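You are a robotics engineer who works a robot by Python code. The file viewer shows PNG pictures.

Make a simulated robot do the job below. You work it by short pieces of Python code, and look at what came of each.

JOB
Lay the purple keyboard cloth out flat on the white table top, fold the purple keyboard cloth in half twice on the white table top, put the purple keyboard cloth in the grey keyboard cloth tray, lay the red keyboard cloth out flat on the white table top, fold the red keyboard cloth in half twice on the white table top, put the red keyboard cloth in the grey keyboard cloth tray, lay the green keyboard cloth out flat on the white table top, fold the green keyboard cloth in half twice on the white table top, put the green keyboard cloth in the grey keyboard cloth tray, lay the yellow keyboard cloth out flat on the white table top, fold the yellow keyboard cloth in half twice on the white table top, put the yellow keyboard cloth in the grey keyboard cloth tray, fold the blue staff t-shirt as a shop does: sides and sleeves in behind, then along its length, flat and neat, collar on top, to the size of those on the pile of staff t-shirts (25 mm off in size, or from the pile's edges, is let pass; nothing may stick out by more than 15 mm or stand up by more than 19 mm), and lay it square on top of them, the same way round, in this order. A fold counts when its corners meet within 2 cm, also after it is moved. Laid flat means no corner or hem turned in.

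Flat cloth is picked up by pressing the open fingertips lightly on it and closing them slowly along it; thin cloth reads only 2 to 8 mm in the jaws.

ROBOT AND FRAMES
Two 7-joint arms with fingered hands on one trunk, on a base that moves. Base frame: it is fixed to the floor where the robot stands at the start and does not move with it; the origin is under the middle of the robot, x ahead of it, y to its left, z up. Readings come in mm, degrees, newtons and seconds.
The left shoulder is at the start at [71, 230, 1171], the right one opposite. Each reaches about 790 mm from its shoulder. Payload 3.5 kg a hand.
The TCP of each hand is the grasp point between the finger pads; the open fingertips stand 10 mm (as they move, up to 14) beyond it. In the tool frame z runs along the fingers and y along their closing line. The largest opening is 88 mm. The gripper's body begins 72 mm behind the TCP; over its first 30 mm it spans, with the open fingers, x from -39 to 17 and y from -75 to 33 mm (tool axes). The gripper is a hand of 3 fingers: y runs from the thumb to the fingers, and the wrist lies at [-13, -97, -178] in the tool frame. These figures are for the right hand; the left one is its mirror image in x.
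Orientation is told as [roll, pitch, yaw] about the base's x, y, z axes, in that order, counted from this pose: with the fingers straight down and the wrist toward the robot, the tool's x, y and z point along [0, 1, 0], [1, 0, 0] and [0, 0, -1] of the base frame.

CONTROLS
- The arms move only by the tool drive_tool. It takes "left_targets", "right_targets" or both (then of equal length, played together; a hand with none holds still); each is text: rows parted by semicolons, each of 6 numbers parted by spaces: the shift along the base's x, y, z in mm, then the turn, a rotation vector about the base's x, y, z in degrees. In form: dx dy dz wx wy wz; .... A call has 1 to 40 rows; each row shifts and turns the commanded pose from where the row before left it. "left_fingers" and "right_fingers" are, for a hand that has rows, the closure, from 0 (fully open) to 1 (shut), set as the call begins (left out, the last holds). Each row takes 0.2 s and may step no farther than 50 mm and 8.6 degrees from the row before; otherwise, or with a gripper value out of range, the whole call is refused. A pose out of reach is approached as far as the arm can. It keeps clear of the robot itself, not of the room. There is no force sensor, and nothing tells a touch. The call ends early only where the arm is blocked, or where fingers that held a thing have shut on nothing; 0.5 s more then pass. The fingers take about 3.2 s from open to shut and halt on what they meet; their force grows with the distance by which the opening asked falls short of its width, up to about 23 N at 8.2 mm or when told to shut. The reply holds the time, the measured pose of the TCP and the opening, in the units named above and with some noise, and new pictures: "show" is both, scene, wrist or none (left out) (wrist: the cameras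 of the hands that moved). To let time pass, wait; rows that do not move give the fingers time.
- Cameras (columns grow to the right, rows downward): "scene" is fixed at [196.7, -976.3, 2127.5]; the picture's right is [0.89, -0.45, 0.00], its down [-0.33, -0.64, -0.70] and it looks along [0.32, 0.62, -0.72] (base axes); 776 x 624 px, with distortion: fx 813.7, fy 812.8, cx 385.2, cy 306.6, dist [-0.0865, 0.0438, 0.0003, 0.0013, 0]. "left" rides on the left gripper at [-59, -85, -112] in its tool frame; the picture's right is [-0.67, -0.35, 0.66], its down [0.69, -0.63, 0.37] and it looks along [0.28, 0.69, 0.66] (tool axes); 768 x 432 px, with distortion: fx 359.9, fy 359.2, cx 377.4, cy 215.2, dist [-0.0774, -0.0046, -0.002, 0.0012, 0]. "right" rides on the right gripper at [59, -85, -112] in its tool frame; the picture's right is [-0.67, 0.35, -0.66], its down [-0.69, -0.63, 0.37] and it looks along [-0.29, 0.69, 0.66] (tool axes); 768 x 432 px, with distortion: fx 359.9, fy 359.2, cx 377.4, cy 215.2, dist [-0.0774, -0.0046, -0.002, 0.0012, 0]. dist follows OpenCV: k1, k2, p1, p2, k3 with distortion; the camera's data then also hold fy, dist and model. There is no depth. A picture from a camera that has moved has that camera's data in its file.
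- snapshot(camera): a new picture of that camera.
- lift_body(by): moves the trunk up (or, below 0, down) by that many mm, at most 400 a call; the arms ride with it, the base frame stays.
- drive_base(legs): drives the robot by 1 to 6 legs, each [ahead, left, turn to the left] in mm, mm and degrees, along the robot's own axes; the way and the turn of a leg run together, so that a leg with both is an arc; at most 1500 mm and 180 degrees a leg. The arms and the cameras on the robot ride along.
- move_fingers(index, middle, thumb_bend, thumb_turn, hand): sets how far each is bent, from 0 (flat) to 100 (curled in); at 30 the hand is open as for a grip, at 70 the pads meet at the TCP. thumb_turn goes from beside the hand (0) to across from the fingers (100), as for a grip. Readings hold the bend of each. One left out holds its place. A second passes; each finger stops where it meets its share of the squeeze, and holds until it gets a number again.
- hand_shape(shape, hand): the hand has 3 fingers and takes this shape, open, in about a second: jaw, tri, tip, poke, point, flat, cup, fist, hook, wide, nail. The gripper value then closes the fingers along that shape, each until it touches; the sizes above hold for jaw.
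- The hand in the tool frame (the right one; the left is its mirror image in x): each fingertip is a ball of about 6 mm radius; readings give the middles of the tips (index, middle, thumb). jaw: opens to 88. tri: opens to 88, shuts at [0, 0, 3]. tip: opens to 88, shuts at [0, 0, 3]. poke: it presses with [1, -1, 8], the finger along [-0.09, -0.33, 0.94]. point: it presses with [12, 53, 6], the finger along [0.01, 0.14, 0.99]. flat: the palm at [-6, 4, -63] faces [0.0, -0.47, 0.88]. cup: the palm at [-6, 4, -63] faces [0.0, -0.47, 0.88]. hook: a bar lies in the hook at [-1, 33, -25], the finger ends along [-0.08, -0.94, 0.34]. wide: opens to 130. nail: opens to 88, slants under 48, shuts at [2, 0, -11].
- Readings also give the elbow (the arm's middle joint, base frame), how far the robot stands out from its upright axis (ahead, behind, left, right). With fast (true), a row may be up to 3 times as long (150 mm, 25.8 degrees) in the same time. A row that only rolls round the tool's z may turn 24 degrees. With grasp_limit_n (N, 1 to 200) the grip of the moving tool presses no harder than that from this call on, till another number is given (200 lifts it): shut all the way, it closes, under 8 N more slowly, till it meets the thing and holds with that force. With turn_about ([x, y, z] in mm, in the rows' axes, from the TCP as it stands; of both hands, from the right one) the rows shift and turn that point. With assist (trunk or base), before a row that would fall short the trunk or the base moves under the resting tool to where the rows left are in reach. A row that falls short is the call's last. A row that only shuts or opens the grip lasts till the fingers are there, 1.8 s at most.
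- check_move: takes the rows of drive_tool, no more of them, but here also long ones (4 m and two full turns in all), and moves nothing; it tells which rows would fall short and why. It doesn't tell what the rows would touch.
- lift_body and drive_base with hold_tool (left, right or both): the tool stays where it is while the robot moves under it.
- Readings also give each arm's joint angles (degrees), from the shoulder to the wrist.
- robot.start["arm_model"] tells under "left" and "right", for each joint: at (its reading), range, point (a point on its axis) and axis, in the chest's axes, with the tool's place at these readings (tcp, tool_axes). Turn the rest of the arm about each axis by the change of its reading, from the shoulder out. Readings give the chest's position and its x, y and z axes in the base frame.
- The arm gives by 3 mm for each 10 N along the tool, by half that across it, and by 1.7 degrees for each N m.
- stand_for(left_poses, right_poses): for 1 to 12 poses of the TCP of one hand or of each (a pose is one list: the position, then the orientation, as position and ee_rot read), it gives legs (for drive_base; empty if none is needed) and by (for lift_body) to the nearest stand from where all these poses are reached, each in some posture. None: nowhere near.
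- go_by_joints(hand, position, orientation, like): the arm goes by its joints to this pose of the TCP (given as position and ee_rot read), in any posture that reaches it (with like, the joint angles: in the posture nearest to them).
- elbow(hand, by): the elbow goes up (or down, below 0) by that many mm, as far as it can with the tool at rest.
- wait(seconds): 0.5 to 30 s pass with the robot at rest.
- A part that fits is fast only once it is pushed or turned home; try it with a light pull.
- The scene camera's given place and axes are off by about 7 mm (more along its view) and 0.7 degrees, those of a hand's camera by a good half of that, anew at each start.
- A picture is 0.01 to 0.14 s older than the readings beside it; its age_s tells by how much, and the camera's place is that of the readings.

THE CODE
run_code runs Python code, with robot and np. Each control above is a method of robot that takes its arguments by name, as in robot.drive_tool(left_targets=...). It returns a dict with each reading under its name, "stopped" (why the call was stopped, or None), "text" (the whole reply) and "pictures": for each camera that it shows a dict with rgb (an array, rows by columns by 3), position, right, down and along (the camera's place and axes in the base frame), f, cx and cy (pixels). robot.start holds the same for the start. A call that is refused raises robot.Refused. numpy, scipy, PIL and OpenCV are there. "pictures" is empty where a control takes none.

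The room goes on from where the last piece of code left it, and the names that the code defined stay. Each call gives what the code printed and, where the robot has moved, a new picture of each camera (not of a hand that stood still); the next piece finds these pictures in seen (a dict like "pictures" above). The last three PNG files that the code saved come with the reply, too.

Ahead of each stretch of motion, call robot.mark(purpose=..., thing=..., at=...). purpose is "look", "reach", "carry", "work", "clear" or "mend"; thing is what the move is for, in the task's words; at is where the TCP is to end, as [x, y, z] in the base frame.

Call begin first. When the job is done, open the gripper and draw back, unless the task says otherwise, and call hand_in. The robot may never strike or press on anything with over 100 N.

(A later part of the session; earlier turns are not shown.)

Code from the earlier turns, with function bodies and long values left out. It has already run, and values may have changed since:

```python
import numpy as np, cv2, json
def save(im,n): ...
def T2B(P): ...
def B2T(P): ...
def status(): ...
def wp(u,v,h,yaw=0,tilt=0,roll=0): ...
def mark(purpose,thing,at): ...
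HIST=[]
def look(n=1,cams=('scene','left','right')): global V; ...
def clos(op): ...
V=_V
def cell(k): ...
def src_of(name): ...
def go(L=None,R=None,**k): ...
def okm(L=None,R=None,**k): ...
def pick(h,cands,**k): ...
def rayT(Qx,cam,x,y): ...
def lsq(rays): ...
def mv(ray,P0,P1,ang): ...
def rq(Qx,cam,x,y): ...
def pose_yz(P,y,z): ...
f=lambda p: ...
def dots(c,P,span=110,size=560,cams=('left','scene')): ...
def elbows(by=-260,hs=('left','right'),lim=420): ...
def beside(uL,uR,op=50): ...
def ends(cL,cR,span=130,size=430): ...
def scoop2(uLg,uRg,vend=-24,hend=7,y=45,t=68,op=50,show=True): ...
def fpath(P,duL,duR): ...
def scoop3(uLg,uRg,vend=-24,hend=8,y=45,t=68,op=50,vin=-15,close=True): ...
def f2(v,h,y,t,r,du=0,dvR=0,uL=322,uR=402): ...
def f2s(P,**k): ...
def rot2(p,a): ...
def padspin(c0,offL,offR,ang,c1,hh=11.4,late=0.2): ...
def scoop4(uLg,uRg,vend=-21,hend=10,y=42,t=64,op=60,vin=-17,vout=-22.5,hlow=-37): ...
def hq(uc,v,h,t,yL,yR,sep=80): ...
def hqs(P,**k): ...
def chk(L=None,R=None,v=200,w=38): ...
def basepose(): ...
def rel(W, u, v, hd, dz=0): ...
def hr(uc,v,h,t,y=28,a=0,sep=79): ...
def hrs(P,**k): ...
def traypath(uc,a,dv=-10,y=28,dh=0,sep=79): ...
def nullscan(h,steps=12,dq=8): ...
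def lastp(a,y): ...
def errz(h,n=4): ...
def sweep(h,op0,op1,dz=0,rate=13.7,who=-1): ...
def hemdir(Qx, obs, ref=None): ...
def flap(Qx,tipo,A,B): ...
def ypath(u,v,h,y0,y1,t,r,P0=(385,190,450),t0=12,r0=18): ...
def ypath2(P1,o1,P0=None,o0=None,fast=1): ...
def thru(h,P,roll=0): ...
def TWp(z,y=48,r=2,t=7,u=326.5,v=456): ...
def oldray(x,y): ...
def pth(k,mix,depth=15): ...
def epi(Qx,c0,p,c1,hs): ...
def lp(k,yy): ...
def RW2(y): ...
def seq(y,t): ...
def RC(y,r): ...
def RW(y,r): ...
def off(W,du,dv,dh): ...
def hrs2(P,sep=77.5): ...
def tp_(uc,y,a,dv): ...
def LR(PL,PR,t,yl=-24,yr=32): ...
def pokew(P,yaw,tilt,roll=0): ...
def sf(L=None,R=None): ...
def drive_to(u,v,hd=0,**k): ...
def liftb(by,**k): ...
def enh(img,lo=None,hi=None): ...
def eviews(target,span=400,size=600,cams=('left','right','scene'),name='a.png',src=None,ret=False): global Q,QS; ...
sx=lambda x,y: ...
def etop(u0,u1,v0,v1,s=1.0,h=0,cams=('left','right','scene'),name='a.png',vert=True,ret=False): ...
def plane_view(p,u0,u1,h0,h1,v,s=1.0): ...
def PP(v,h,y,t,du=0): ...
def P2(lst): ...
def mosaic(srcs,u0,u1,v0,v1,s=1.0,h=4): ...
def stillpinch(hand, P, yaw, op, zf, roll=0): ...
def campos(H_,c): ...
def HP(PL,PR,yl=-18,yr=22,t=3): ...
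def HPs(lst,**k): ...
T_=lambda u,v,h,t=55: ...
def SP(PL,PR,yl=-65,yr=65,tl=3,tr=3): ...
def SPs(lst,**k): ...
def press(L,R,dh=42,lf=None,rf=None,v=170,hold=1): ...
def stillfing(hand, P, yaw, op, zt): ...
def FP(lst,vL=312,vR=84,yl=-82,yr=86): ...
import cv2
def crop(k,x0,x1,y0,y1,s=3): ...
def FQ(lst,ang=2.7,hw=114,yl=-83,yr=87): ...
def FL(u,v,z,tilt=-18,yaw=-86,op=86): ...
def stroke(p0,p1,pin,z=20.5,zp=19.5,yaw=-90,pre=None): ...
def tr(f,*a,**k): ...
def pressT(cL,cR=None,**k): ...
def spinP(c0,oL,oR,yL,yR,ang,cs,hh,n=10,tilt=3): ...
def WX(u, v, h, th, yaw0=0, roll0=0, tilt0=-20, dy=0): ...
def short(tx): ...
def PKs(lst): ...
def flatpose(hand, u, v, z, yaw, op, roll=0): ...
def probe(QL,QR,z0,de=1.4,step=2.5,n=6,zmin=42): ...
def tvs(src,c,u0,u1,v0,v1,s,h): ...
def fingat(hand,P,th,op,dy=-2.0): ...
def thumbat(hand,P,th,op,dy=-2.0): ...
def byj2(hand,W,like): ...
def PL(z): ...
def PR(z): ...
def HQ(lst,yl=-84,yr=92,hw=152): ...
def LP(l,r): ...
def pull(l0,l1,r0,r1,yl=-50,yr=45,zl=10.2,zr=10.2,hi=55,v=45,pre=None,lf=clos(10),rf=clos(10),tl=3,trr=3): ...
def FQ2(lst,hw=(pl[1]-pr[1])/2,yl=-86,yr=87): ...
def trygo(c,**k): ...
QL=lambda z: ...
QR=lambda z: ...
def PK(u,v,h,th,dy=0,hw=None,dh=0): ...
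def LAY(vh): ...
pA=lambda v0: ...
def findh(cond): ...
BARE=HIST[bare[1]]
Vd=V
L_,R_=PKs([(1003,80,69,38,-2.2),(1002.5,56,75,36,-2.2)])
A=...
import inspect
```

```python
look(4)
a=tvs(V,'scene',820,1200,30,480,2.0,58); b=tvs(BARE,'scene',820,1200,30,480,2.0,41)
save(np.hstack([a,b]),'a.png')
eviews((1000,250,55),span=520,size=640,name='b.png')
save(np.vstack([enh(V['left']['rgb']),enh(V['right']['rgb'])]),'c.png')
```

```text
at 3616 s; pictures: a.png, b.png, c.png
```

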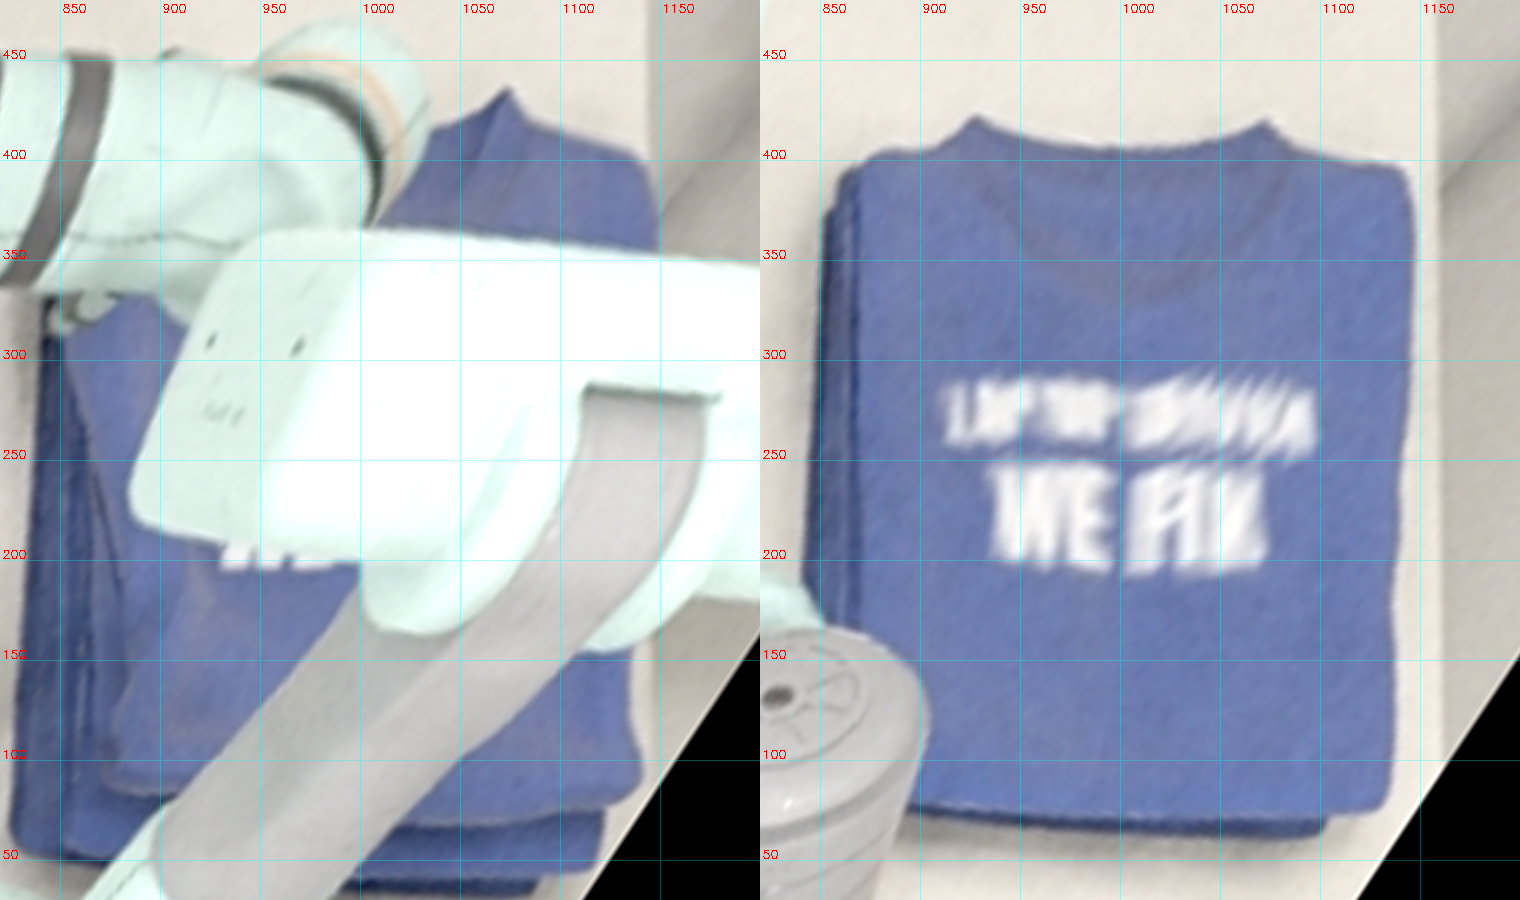

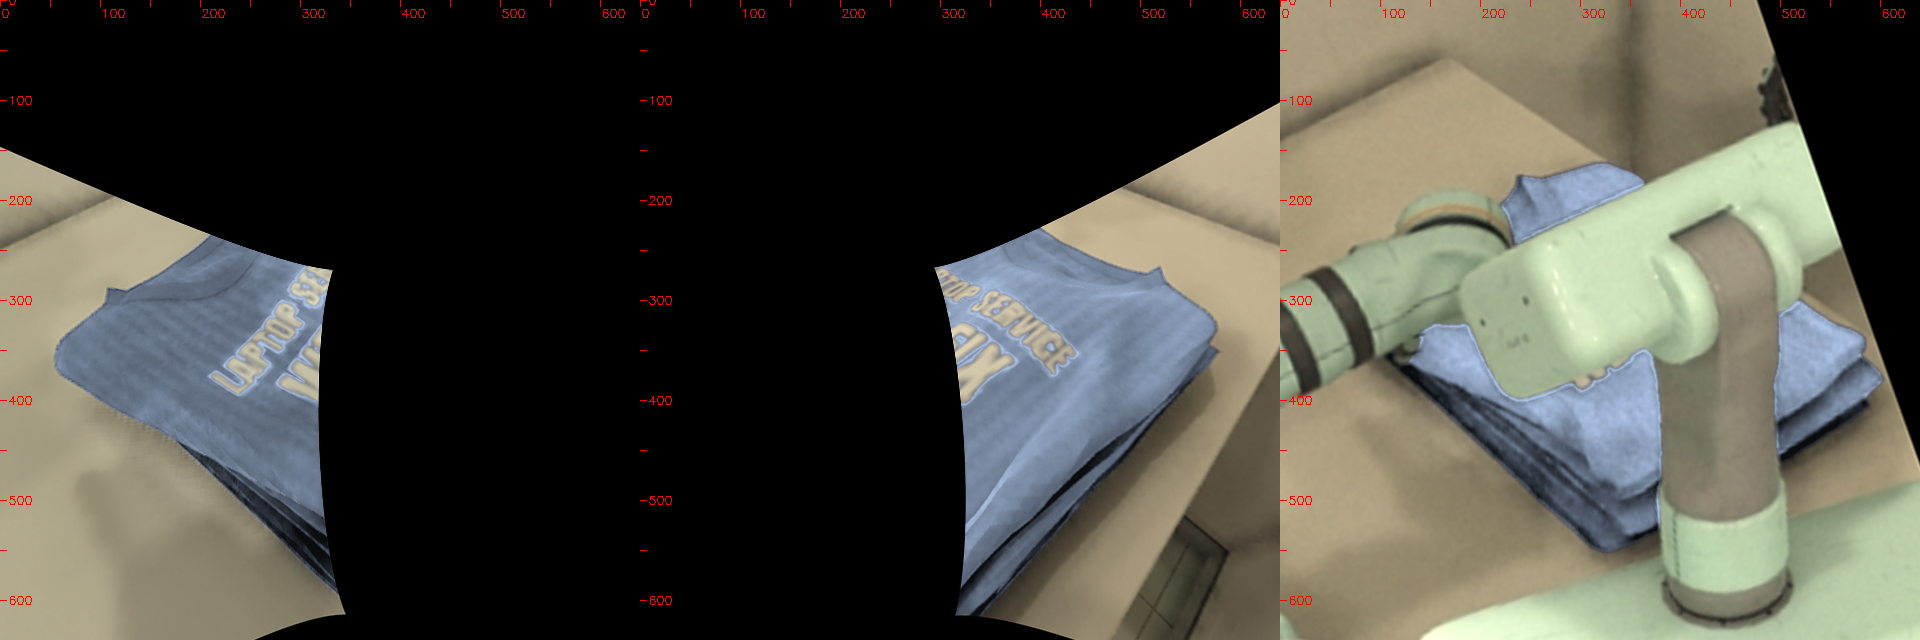

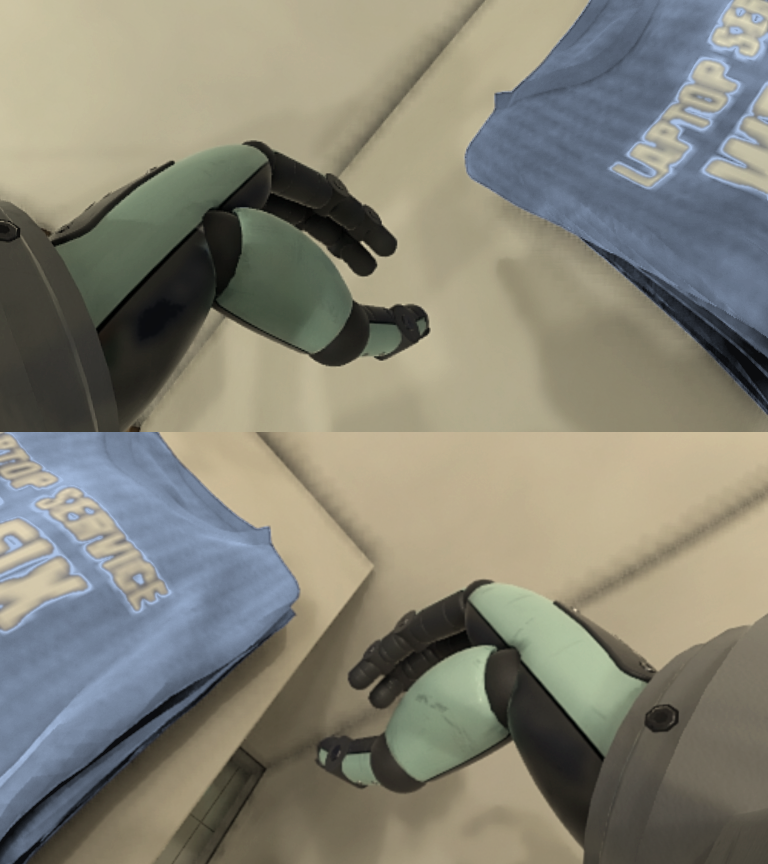

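```python
print(src_of('proj')); print(src_of('virt')); print(src_of('triT'))
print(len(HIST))
tg=T2B((1150,380,35))
cand=[]
for i,Hh in enumerate(HIST):
    for c in ('left','right'):
        if c not in Hh: continue
        p=Hh[c]
        try:
            d=tg-np.array(p['position']); z=d@np.array(p['along'])
            if z<50: continue
            x=p['cx']+p['f']*(d@np.array(p['right']))/z; y=p['cy']+p['f']*(d@np.array(p['down']))/z
            if 10<x<758 and 10<y<422 and np.linalg.norm(d)<600:
                cand.append((i,c,np.round(B2T(np.array(p['position']))).astype(int).tolist(),int(np.linalg.norm(d))))
        except Exception as e: pass
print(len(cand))
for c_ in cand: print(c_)
```

```text
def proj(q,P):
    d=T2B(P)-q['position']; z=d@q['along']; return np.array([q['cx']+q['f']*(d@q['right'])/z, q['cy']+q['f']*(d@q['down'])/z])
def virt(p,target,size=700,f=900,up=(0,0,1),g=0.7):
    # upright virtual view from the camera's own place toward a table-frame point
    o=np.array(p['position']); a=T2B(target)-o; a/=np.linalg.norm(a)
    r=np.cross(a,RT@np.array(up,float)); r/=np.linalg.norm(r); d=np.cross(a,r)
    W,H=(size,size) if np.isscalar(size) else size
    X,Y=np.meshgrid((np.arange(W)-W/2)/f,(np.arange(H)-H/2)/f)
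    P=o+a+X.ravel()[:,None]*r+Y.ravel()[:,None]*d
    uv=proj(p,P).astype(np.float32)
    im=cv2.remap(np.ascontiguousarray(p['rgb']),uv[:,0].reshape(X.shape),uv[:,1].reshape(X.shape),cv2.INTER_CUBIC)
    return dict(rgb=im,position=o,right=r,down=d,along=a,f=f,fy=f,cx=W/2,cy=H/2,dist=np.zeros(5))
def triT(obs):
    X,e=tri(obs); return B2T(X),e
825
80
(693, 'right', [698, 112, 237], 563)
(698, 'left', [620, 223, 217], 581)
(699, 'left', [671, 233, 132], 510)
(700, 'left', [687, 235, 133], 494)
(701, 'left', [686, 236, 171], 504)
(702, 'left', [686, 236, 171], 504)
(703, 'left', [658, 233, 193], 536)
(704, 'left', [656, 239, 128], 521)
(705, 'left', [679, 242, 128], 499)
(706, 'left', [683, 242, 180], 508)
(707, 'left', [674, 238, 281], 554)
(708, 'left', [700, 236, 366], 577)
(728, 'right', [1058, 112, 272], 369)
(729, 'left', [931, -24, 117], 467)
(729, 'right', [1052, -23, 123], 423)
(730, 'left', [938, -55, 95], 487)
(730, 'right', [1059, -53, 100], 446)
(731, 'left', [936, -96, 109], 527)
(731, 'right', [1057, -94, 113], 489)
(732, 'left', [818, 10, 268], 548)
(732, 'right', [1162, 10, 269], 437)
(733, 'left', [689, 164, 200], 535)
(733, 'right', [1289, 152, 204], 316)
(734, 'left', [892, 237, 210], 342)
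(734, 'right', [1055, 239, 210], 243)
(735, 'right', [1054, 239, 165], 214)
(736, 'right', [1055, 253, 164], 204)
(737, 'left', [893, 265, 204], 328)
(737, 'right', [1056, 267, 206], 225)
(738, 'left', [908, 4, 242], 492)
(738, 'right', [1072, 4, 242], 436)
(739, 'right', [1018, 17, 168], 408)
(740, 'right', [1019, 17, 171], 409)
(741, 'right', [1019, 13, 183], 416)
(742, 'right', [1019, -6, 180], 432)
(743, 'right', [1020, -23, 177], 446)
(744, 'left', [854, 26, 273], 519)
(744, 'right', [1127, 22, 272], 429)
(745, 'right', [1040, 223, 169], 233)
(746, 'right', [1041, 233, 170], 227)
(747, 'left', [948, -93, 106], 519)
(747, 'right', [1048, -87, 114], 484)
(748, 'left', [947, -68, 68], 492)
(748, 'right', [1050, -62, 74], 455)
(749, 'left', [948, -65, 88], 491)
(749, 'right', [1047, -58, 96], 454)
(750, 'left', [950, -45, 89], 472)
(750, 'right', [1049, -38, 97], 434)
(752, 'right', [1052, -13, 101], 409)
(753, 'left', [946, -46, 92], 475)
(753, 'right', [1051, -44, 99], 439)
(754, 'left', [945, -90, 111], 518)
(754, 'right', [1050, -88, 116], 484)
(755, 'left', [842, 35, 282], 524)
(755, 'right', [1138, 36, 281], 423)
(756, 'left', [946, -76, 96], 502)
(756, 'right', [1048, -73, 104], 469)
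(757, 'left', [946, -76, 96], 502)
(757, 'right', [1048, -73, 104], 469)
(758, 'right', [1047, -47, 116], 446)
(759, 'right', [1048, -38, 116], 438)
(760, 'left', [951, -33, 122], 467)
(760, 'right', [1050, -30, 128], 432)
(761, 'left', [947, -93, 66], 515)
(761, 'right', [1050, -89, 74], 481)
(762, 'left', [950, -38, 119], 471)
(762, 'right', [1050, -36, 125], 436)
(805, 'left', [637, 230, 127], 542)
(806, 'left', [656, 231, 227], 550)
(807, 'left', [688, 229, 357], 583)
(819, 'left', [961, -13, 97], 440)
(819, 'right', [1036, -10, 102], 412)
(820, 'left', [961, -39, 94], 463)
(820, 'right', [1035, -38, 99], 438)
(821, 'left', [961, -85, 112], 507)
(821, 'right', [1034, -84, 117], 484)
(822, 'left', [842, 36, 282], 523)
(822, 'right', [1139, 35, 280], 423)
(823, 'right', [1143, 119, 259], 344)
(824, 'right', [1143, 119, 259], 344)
at 3616 s; pictures: none, as the robot has not moved
```

```python
ims=[]
for i in (728,732,733,755,822,824):
    im=eviews((1140,360,38),span=170,size=500,cams=('right',),src=HIST[i],ret=True)
    im=np.ascontiguousarray(im); cv2.putText(im,str(i),(380,480),0,1,(255,0,0),2); ims.append(im)
save(np.vstack([np.hstack(ims[:3]),np.hstack(ims[3:])]),'a.png')
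ims=[]
for i in (728,732,733,755,822,824):
    im=np.ascontiguousarray(tvs(HIST[i],'right',1060,1200,250,450,2.5,41)); cv2.putText(im,str(i),(250,480),0,1,(255,0,0),2); ims.append(im)
save(np.vstack([np.hstack(ims[:3]),np.hstack(ims[3:])]),'b.png')
```

```text
at 3616 s; pictures: a.png, b.png
```

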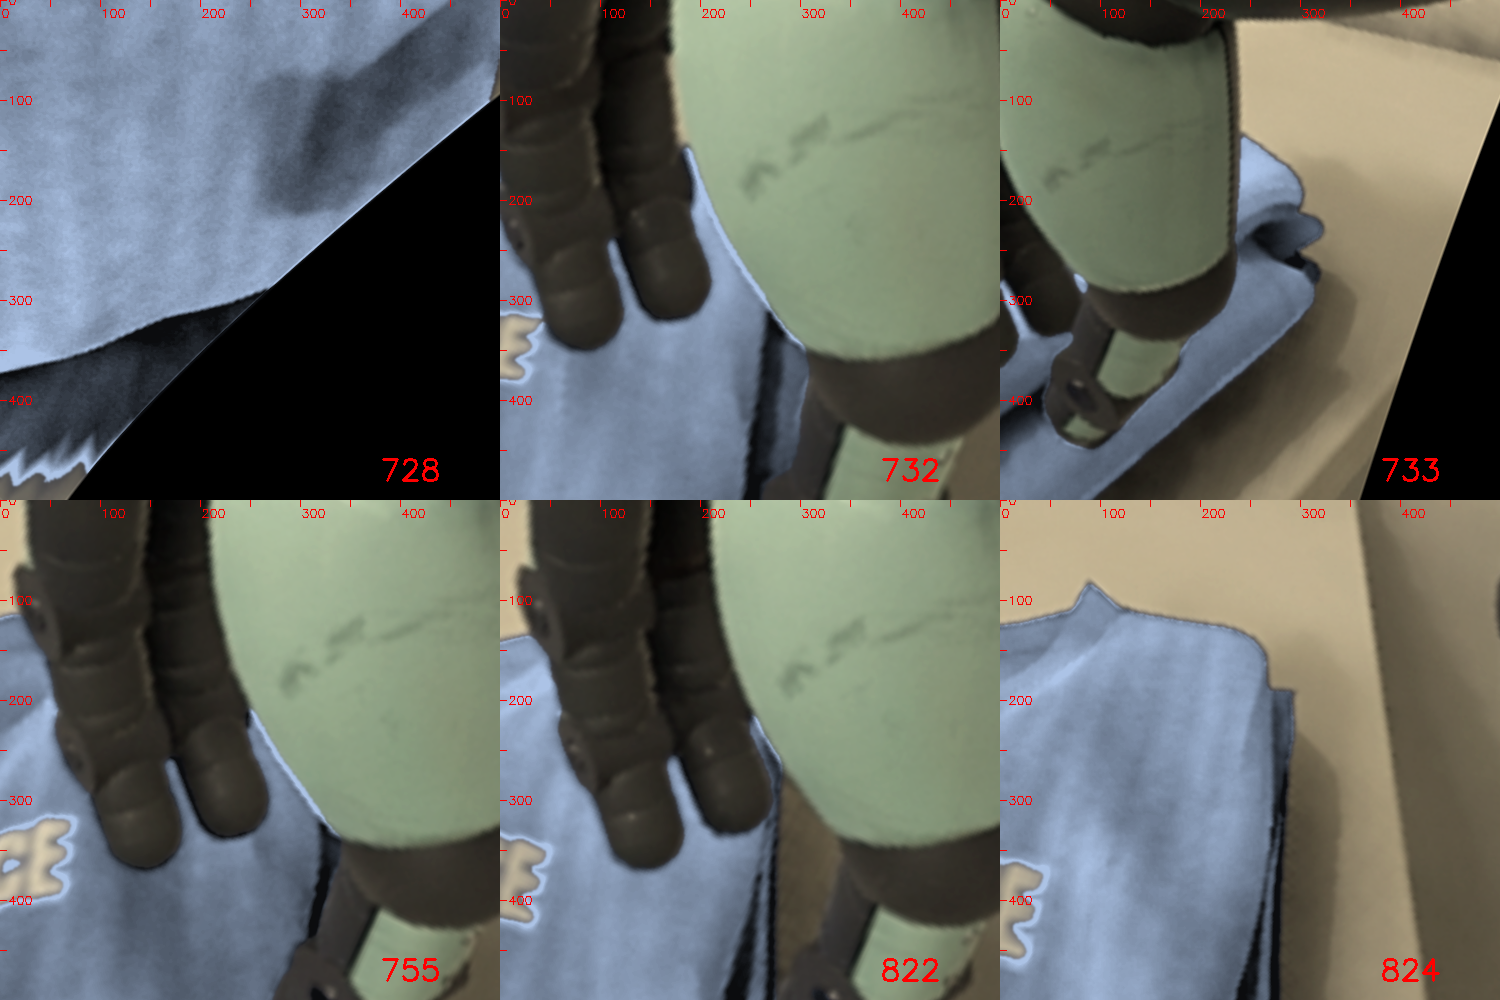

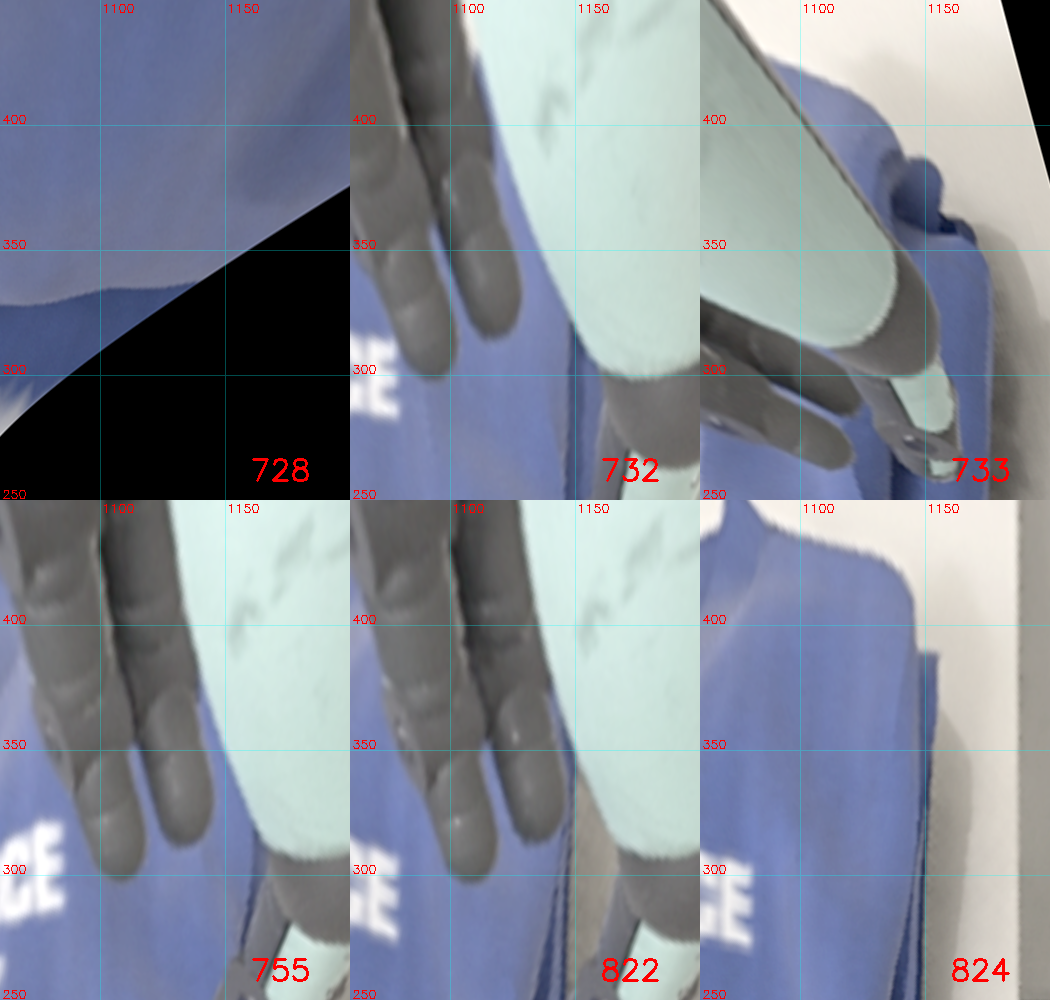

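```python
print(src_of('tri'))
ims=[]
for i in (702,707,708,806,807):
    im=np.ascontiguousarray(tvs(HIST[i],'left',830,1190,40,470,1.4,41)); cv2.putText(im,str(i),(250,580),0,1,(255,0,0),2); ims.append(im)
im=np.ascontiguousarray(tvs(BARE,'scene',830,1190,40,470,1.4,41)); ims.append(im)
save(np.vstack([np.hstack(ims[:3]),np.hstack(ims[3:])]),'a.png')
ims=[]
for i,c in ((822,'left'),(822,'right'),(822,'scene'),(824,'left'),(824,'right'),(824,'scene')):
    im=np.ascontiguousarray(tvs(HIST[i],c,830,1190,40,470,1.4,58)); cv2.putText(im,str(i)+c,(250,580),0,1,(255,0,0),2); ims.append(im)
save(np.vstack([np.hstack(ims[:3]),np.hstack(ims[3:])]),'b.png')
for i in (822,824):
    for c in ('left','right','scene'): print(i,c,np.round(B2T(np.array(HIST[i][c]['position']))))
```

```text
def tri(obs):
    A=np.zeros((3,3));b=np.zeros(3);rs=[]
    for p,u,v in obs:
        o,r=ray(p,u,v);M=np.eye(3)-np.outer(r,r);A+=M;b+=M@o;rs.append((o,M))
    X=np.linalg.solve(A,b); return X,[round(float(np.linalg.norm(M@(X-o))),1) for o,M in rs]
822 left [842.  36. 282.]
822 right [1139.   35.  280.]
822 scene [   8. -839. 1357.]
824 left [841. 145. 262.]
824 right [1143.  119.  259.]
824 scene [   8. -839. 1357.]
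at 3616 s; pictures: a.png, b.png
```

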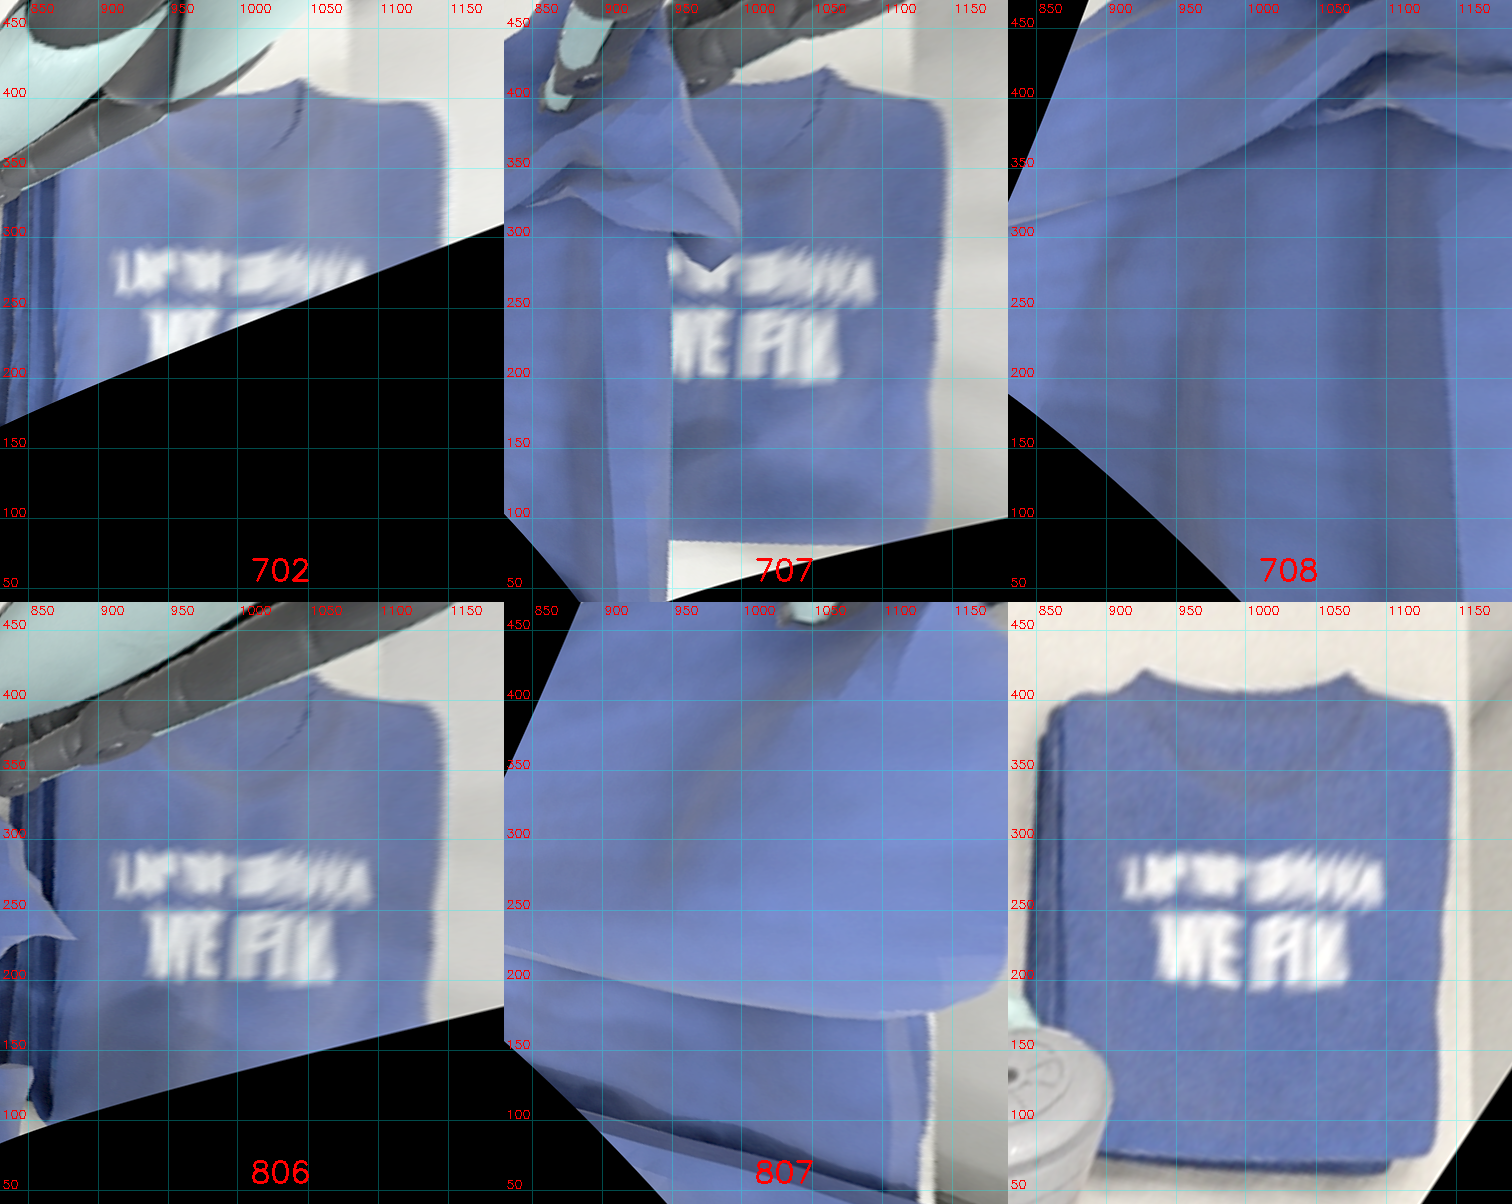

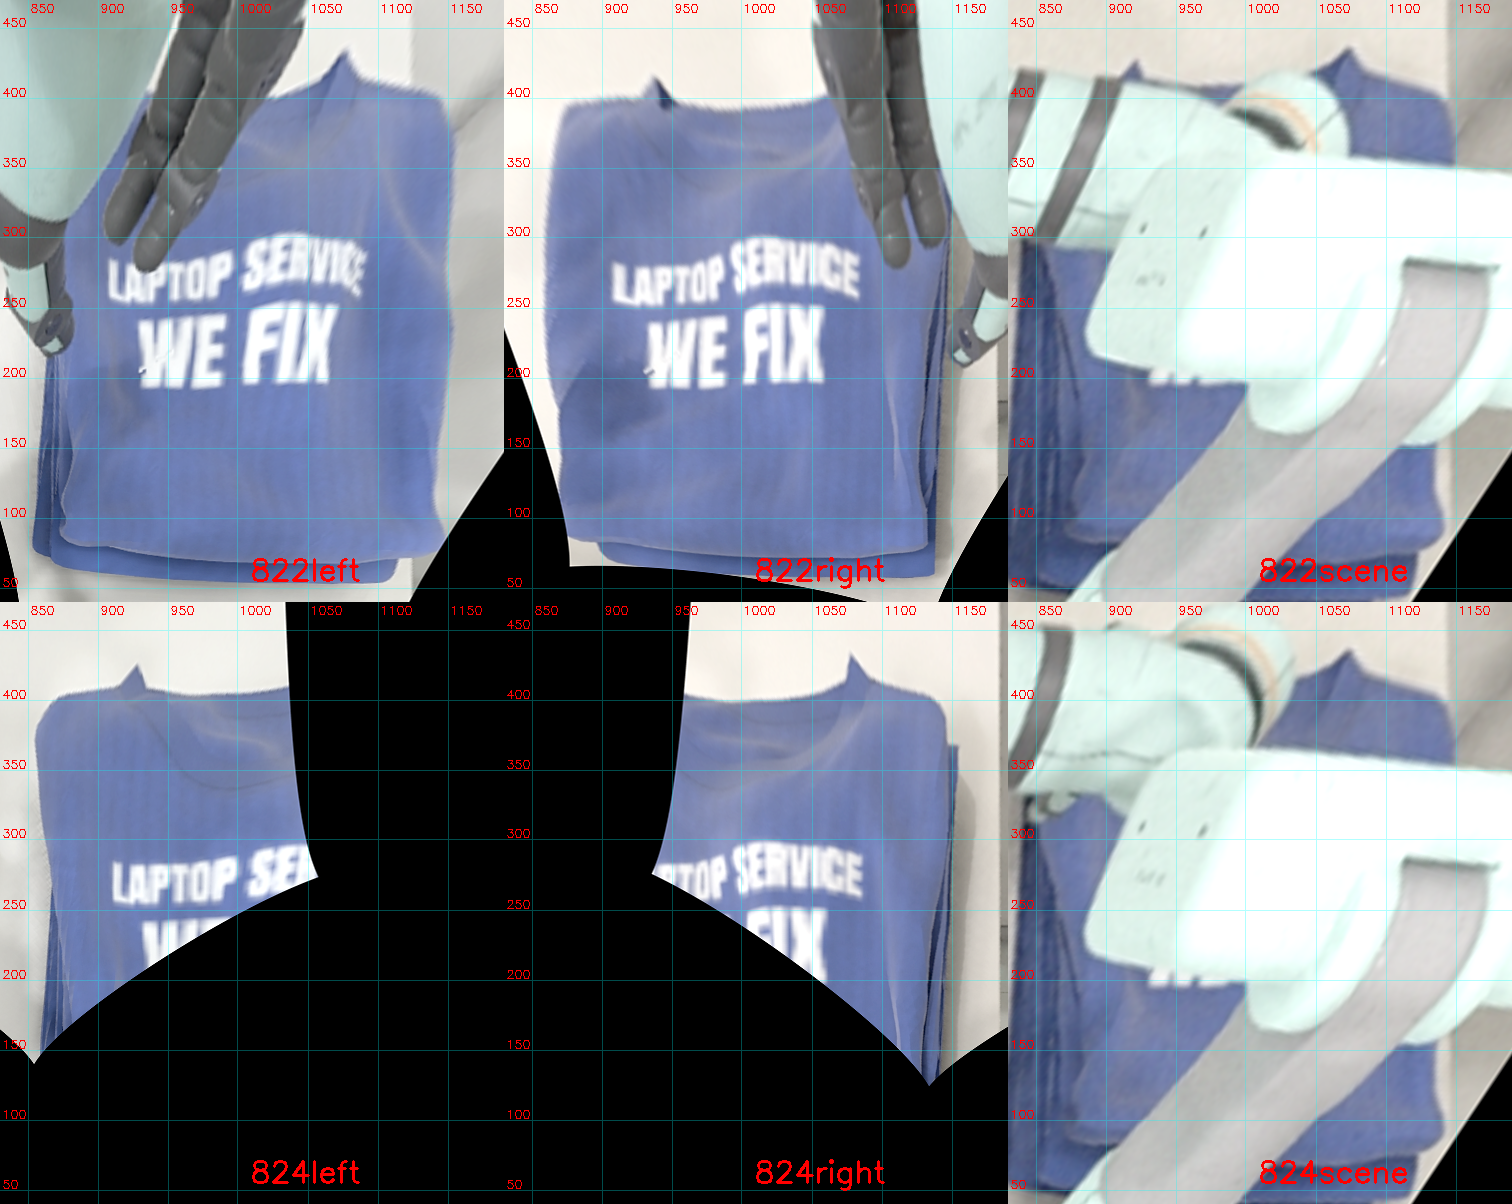

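```python
ims=[]
idx=[i for i in range(690,825) if 'scene' in HIST[i]]
sel=[698,707,733,744,755,762,770,790,806,819,821,822]
def sc(src,lab,h=20):
    im=np.ascontiguousarray(tvs(src,'scene',810,1190,10,470,1.2,h)); cv2.putText(im,str(lab),(330,540),0,1,(255,0,0),2); return im
ims=[sc(BARE,'bare')]+[sc(HIST[i],i) for i in sel[1:] if 'scene' in HIST[i]]
while len(ims)%4: ims.append(np.zeros_like(ims[0]))
save(np.vstack([np.hstack(ims[k:k+4]) for k in range(0,len(ims),4)]),'a.png')
print([i for i,Hh in enumerate(HIST) if Hh is BARE or (('scene' in Hh) and Hh['scene']['rgb'] is BARE['scene']['rgb'])])
for s_ in (BARE,V): print({k:(np.round(v,4) if k!='rgb' and not isinstance(v,str) else None) for k,v in s_['scene'].items() if k in('position','along','right','f')})
```

```text
[773]
{'position': array([ 193.1, -978.9, 2137.3]), 'right': array([ 0.9, -0.5, -0. ]), 'along': array([ 0.3,  0.6, -0.7]), 'f': np.float64(813.7)}
{'position': array([ 193.1, -978.9, 2137.3]), 'right': array([ 0.9, -0.5, -0. ]), 'along': array([ 0.3,  0.6, -0.7]), 'f': np.float64(813.7)}
at 3616 s; pictures: a.png
```

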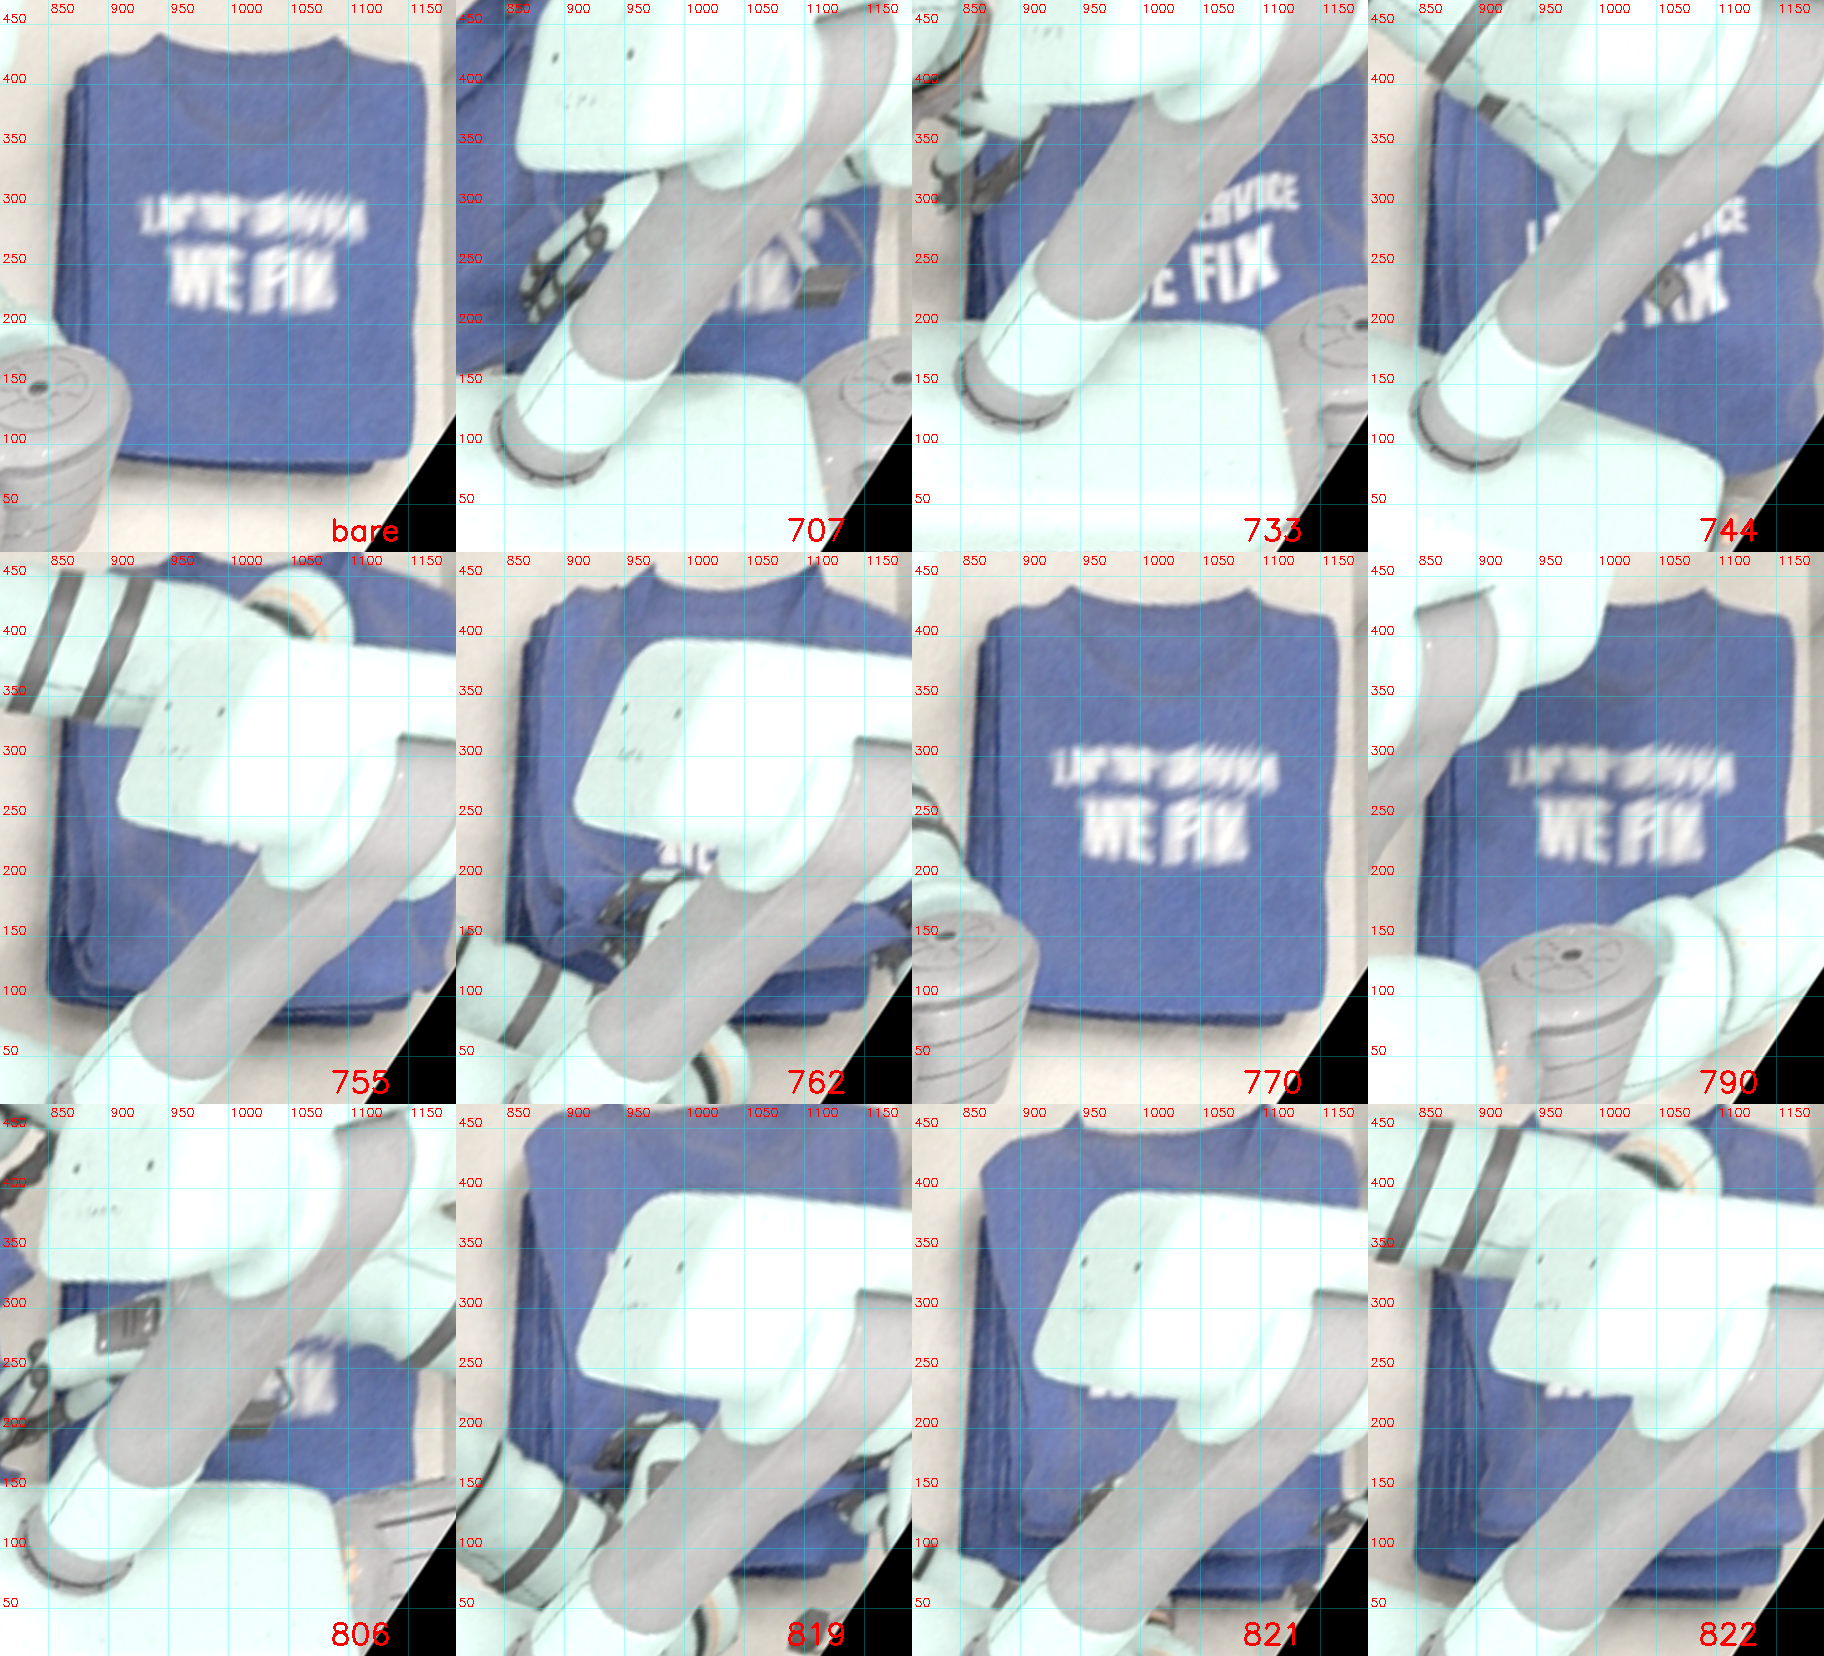

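```python
import io, contextlib
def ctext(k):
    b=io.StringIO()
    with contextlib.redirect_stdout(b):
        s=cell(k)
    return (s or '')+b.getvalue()
for k in range(815,872):
    try:
        s=ctext(k); ms=[l.strip()[:110] for l in s.split('\n') if 'mark(' in l]
        print(k,len(s),ms[:2])
    except Exception as e: print(k,e)
ims=[]
for i in (819,820,821):
    ims.append(np.vstack([eviews((935,90,45),span=260,size=560,cams=('left',),src=HIST[i],ret=True),eviews((1075,85,45),span=260,size=560,cams=('right',),src=HIST[i],ret=True)]))
save(np.hstack(ims),'a.png')
save(np.hstack([tvs(HIST[i],'scene',810,1190,10,490,1.5,20) for i in (819,820,821)]),'b.png')
```

```text
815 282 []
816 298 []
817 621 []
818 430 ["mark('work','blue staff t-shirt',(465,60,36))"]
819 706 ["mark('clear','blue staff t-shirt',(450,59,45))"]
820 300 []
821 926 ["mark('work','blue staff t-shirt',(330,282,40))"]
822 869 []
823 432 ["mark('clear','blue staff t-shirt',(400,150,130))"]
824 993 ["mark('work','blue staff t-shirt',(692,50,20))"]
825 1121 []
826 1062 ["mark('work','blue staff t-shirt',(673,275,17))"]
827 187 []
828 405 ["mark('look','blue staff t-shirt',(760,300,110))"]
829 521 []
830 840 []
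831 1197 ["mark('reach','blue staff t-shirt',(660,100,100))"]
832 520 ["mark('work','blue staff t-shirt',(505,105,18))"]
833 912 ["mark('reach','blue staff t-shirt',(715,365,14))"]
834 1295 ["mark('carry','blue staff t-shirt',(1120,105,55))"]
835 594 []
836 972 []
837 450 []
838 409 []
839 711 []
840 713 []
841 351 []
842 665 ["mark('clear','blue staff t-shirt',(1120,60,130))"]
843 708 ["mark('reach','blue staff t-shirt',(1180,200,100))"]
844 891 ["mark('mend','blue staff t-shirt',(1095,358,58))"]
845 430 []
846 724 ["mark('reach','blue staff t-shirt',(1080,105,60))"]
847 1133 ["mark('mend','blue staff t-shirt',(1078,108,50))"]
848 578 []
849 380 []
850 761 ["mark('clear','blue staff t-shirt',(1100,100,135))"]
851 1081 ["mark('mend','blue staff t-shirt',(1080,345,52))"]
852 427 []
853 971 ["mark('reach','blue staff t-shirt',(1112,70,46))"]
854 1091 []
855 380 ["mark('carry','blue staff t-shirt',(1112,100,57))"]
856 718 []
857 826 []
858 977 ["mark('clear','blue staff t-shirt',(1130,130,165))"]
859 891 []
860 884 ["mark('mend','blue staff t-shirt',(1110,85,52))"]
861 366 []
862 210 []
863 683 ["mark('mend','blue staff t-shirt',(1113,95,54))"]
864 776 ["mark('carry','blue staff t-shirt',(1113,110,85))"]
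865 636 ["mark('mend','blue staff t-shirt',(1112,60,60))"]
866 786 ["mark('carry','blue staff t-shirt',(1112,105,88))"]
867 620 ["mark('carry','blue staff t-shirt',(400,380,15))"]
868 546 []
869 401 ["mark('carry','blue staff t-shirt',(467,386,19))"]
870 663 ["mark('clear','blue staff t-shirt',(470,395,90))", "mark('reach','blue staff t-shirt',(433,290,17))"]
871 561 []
at 3616 s; pictures: a.png, b.png
```

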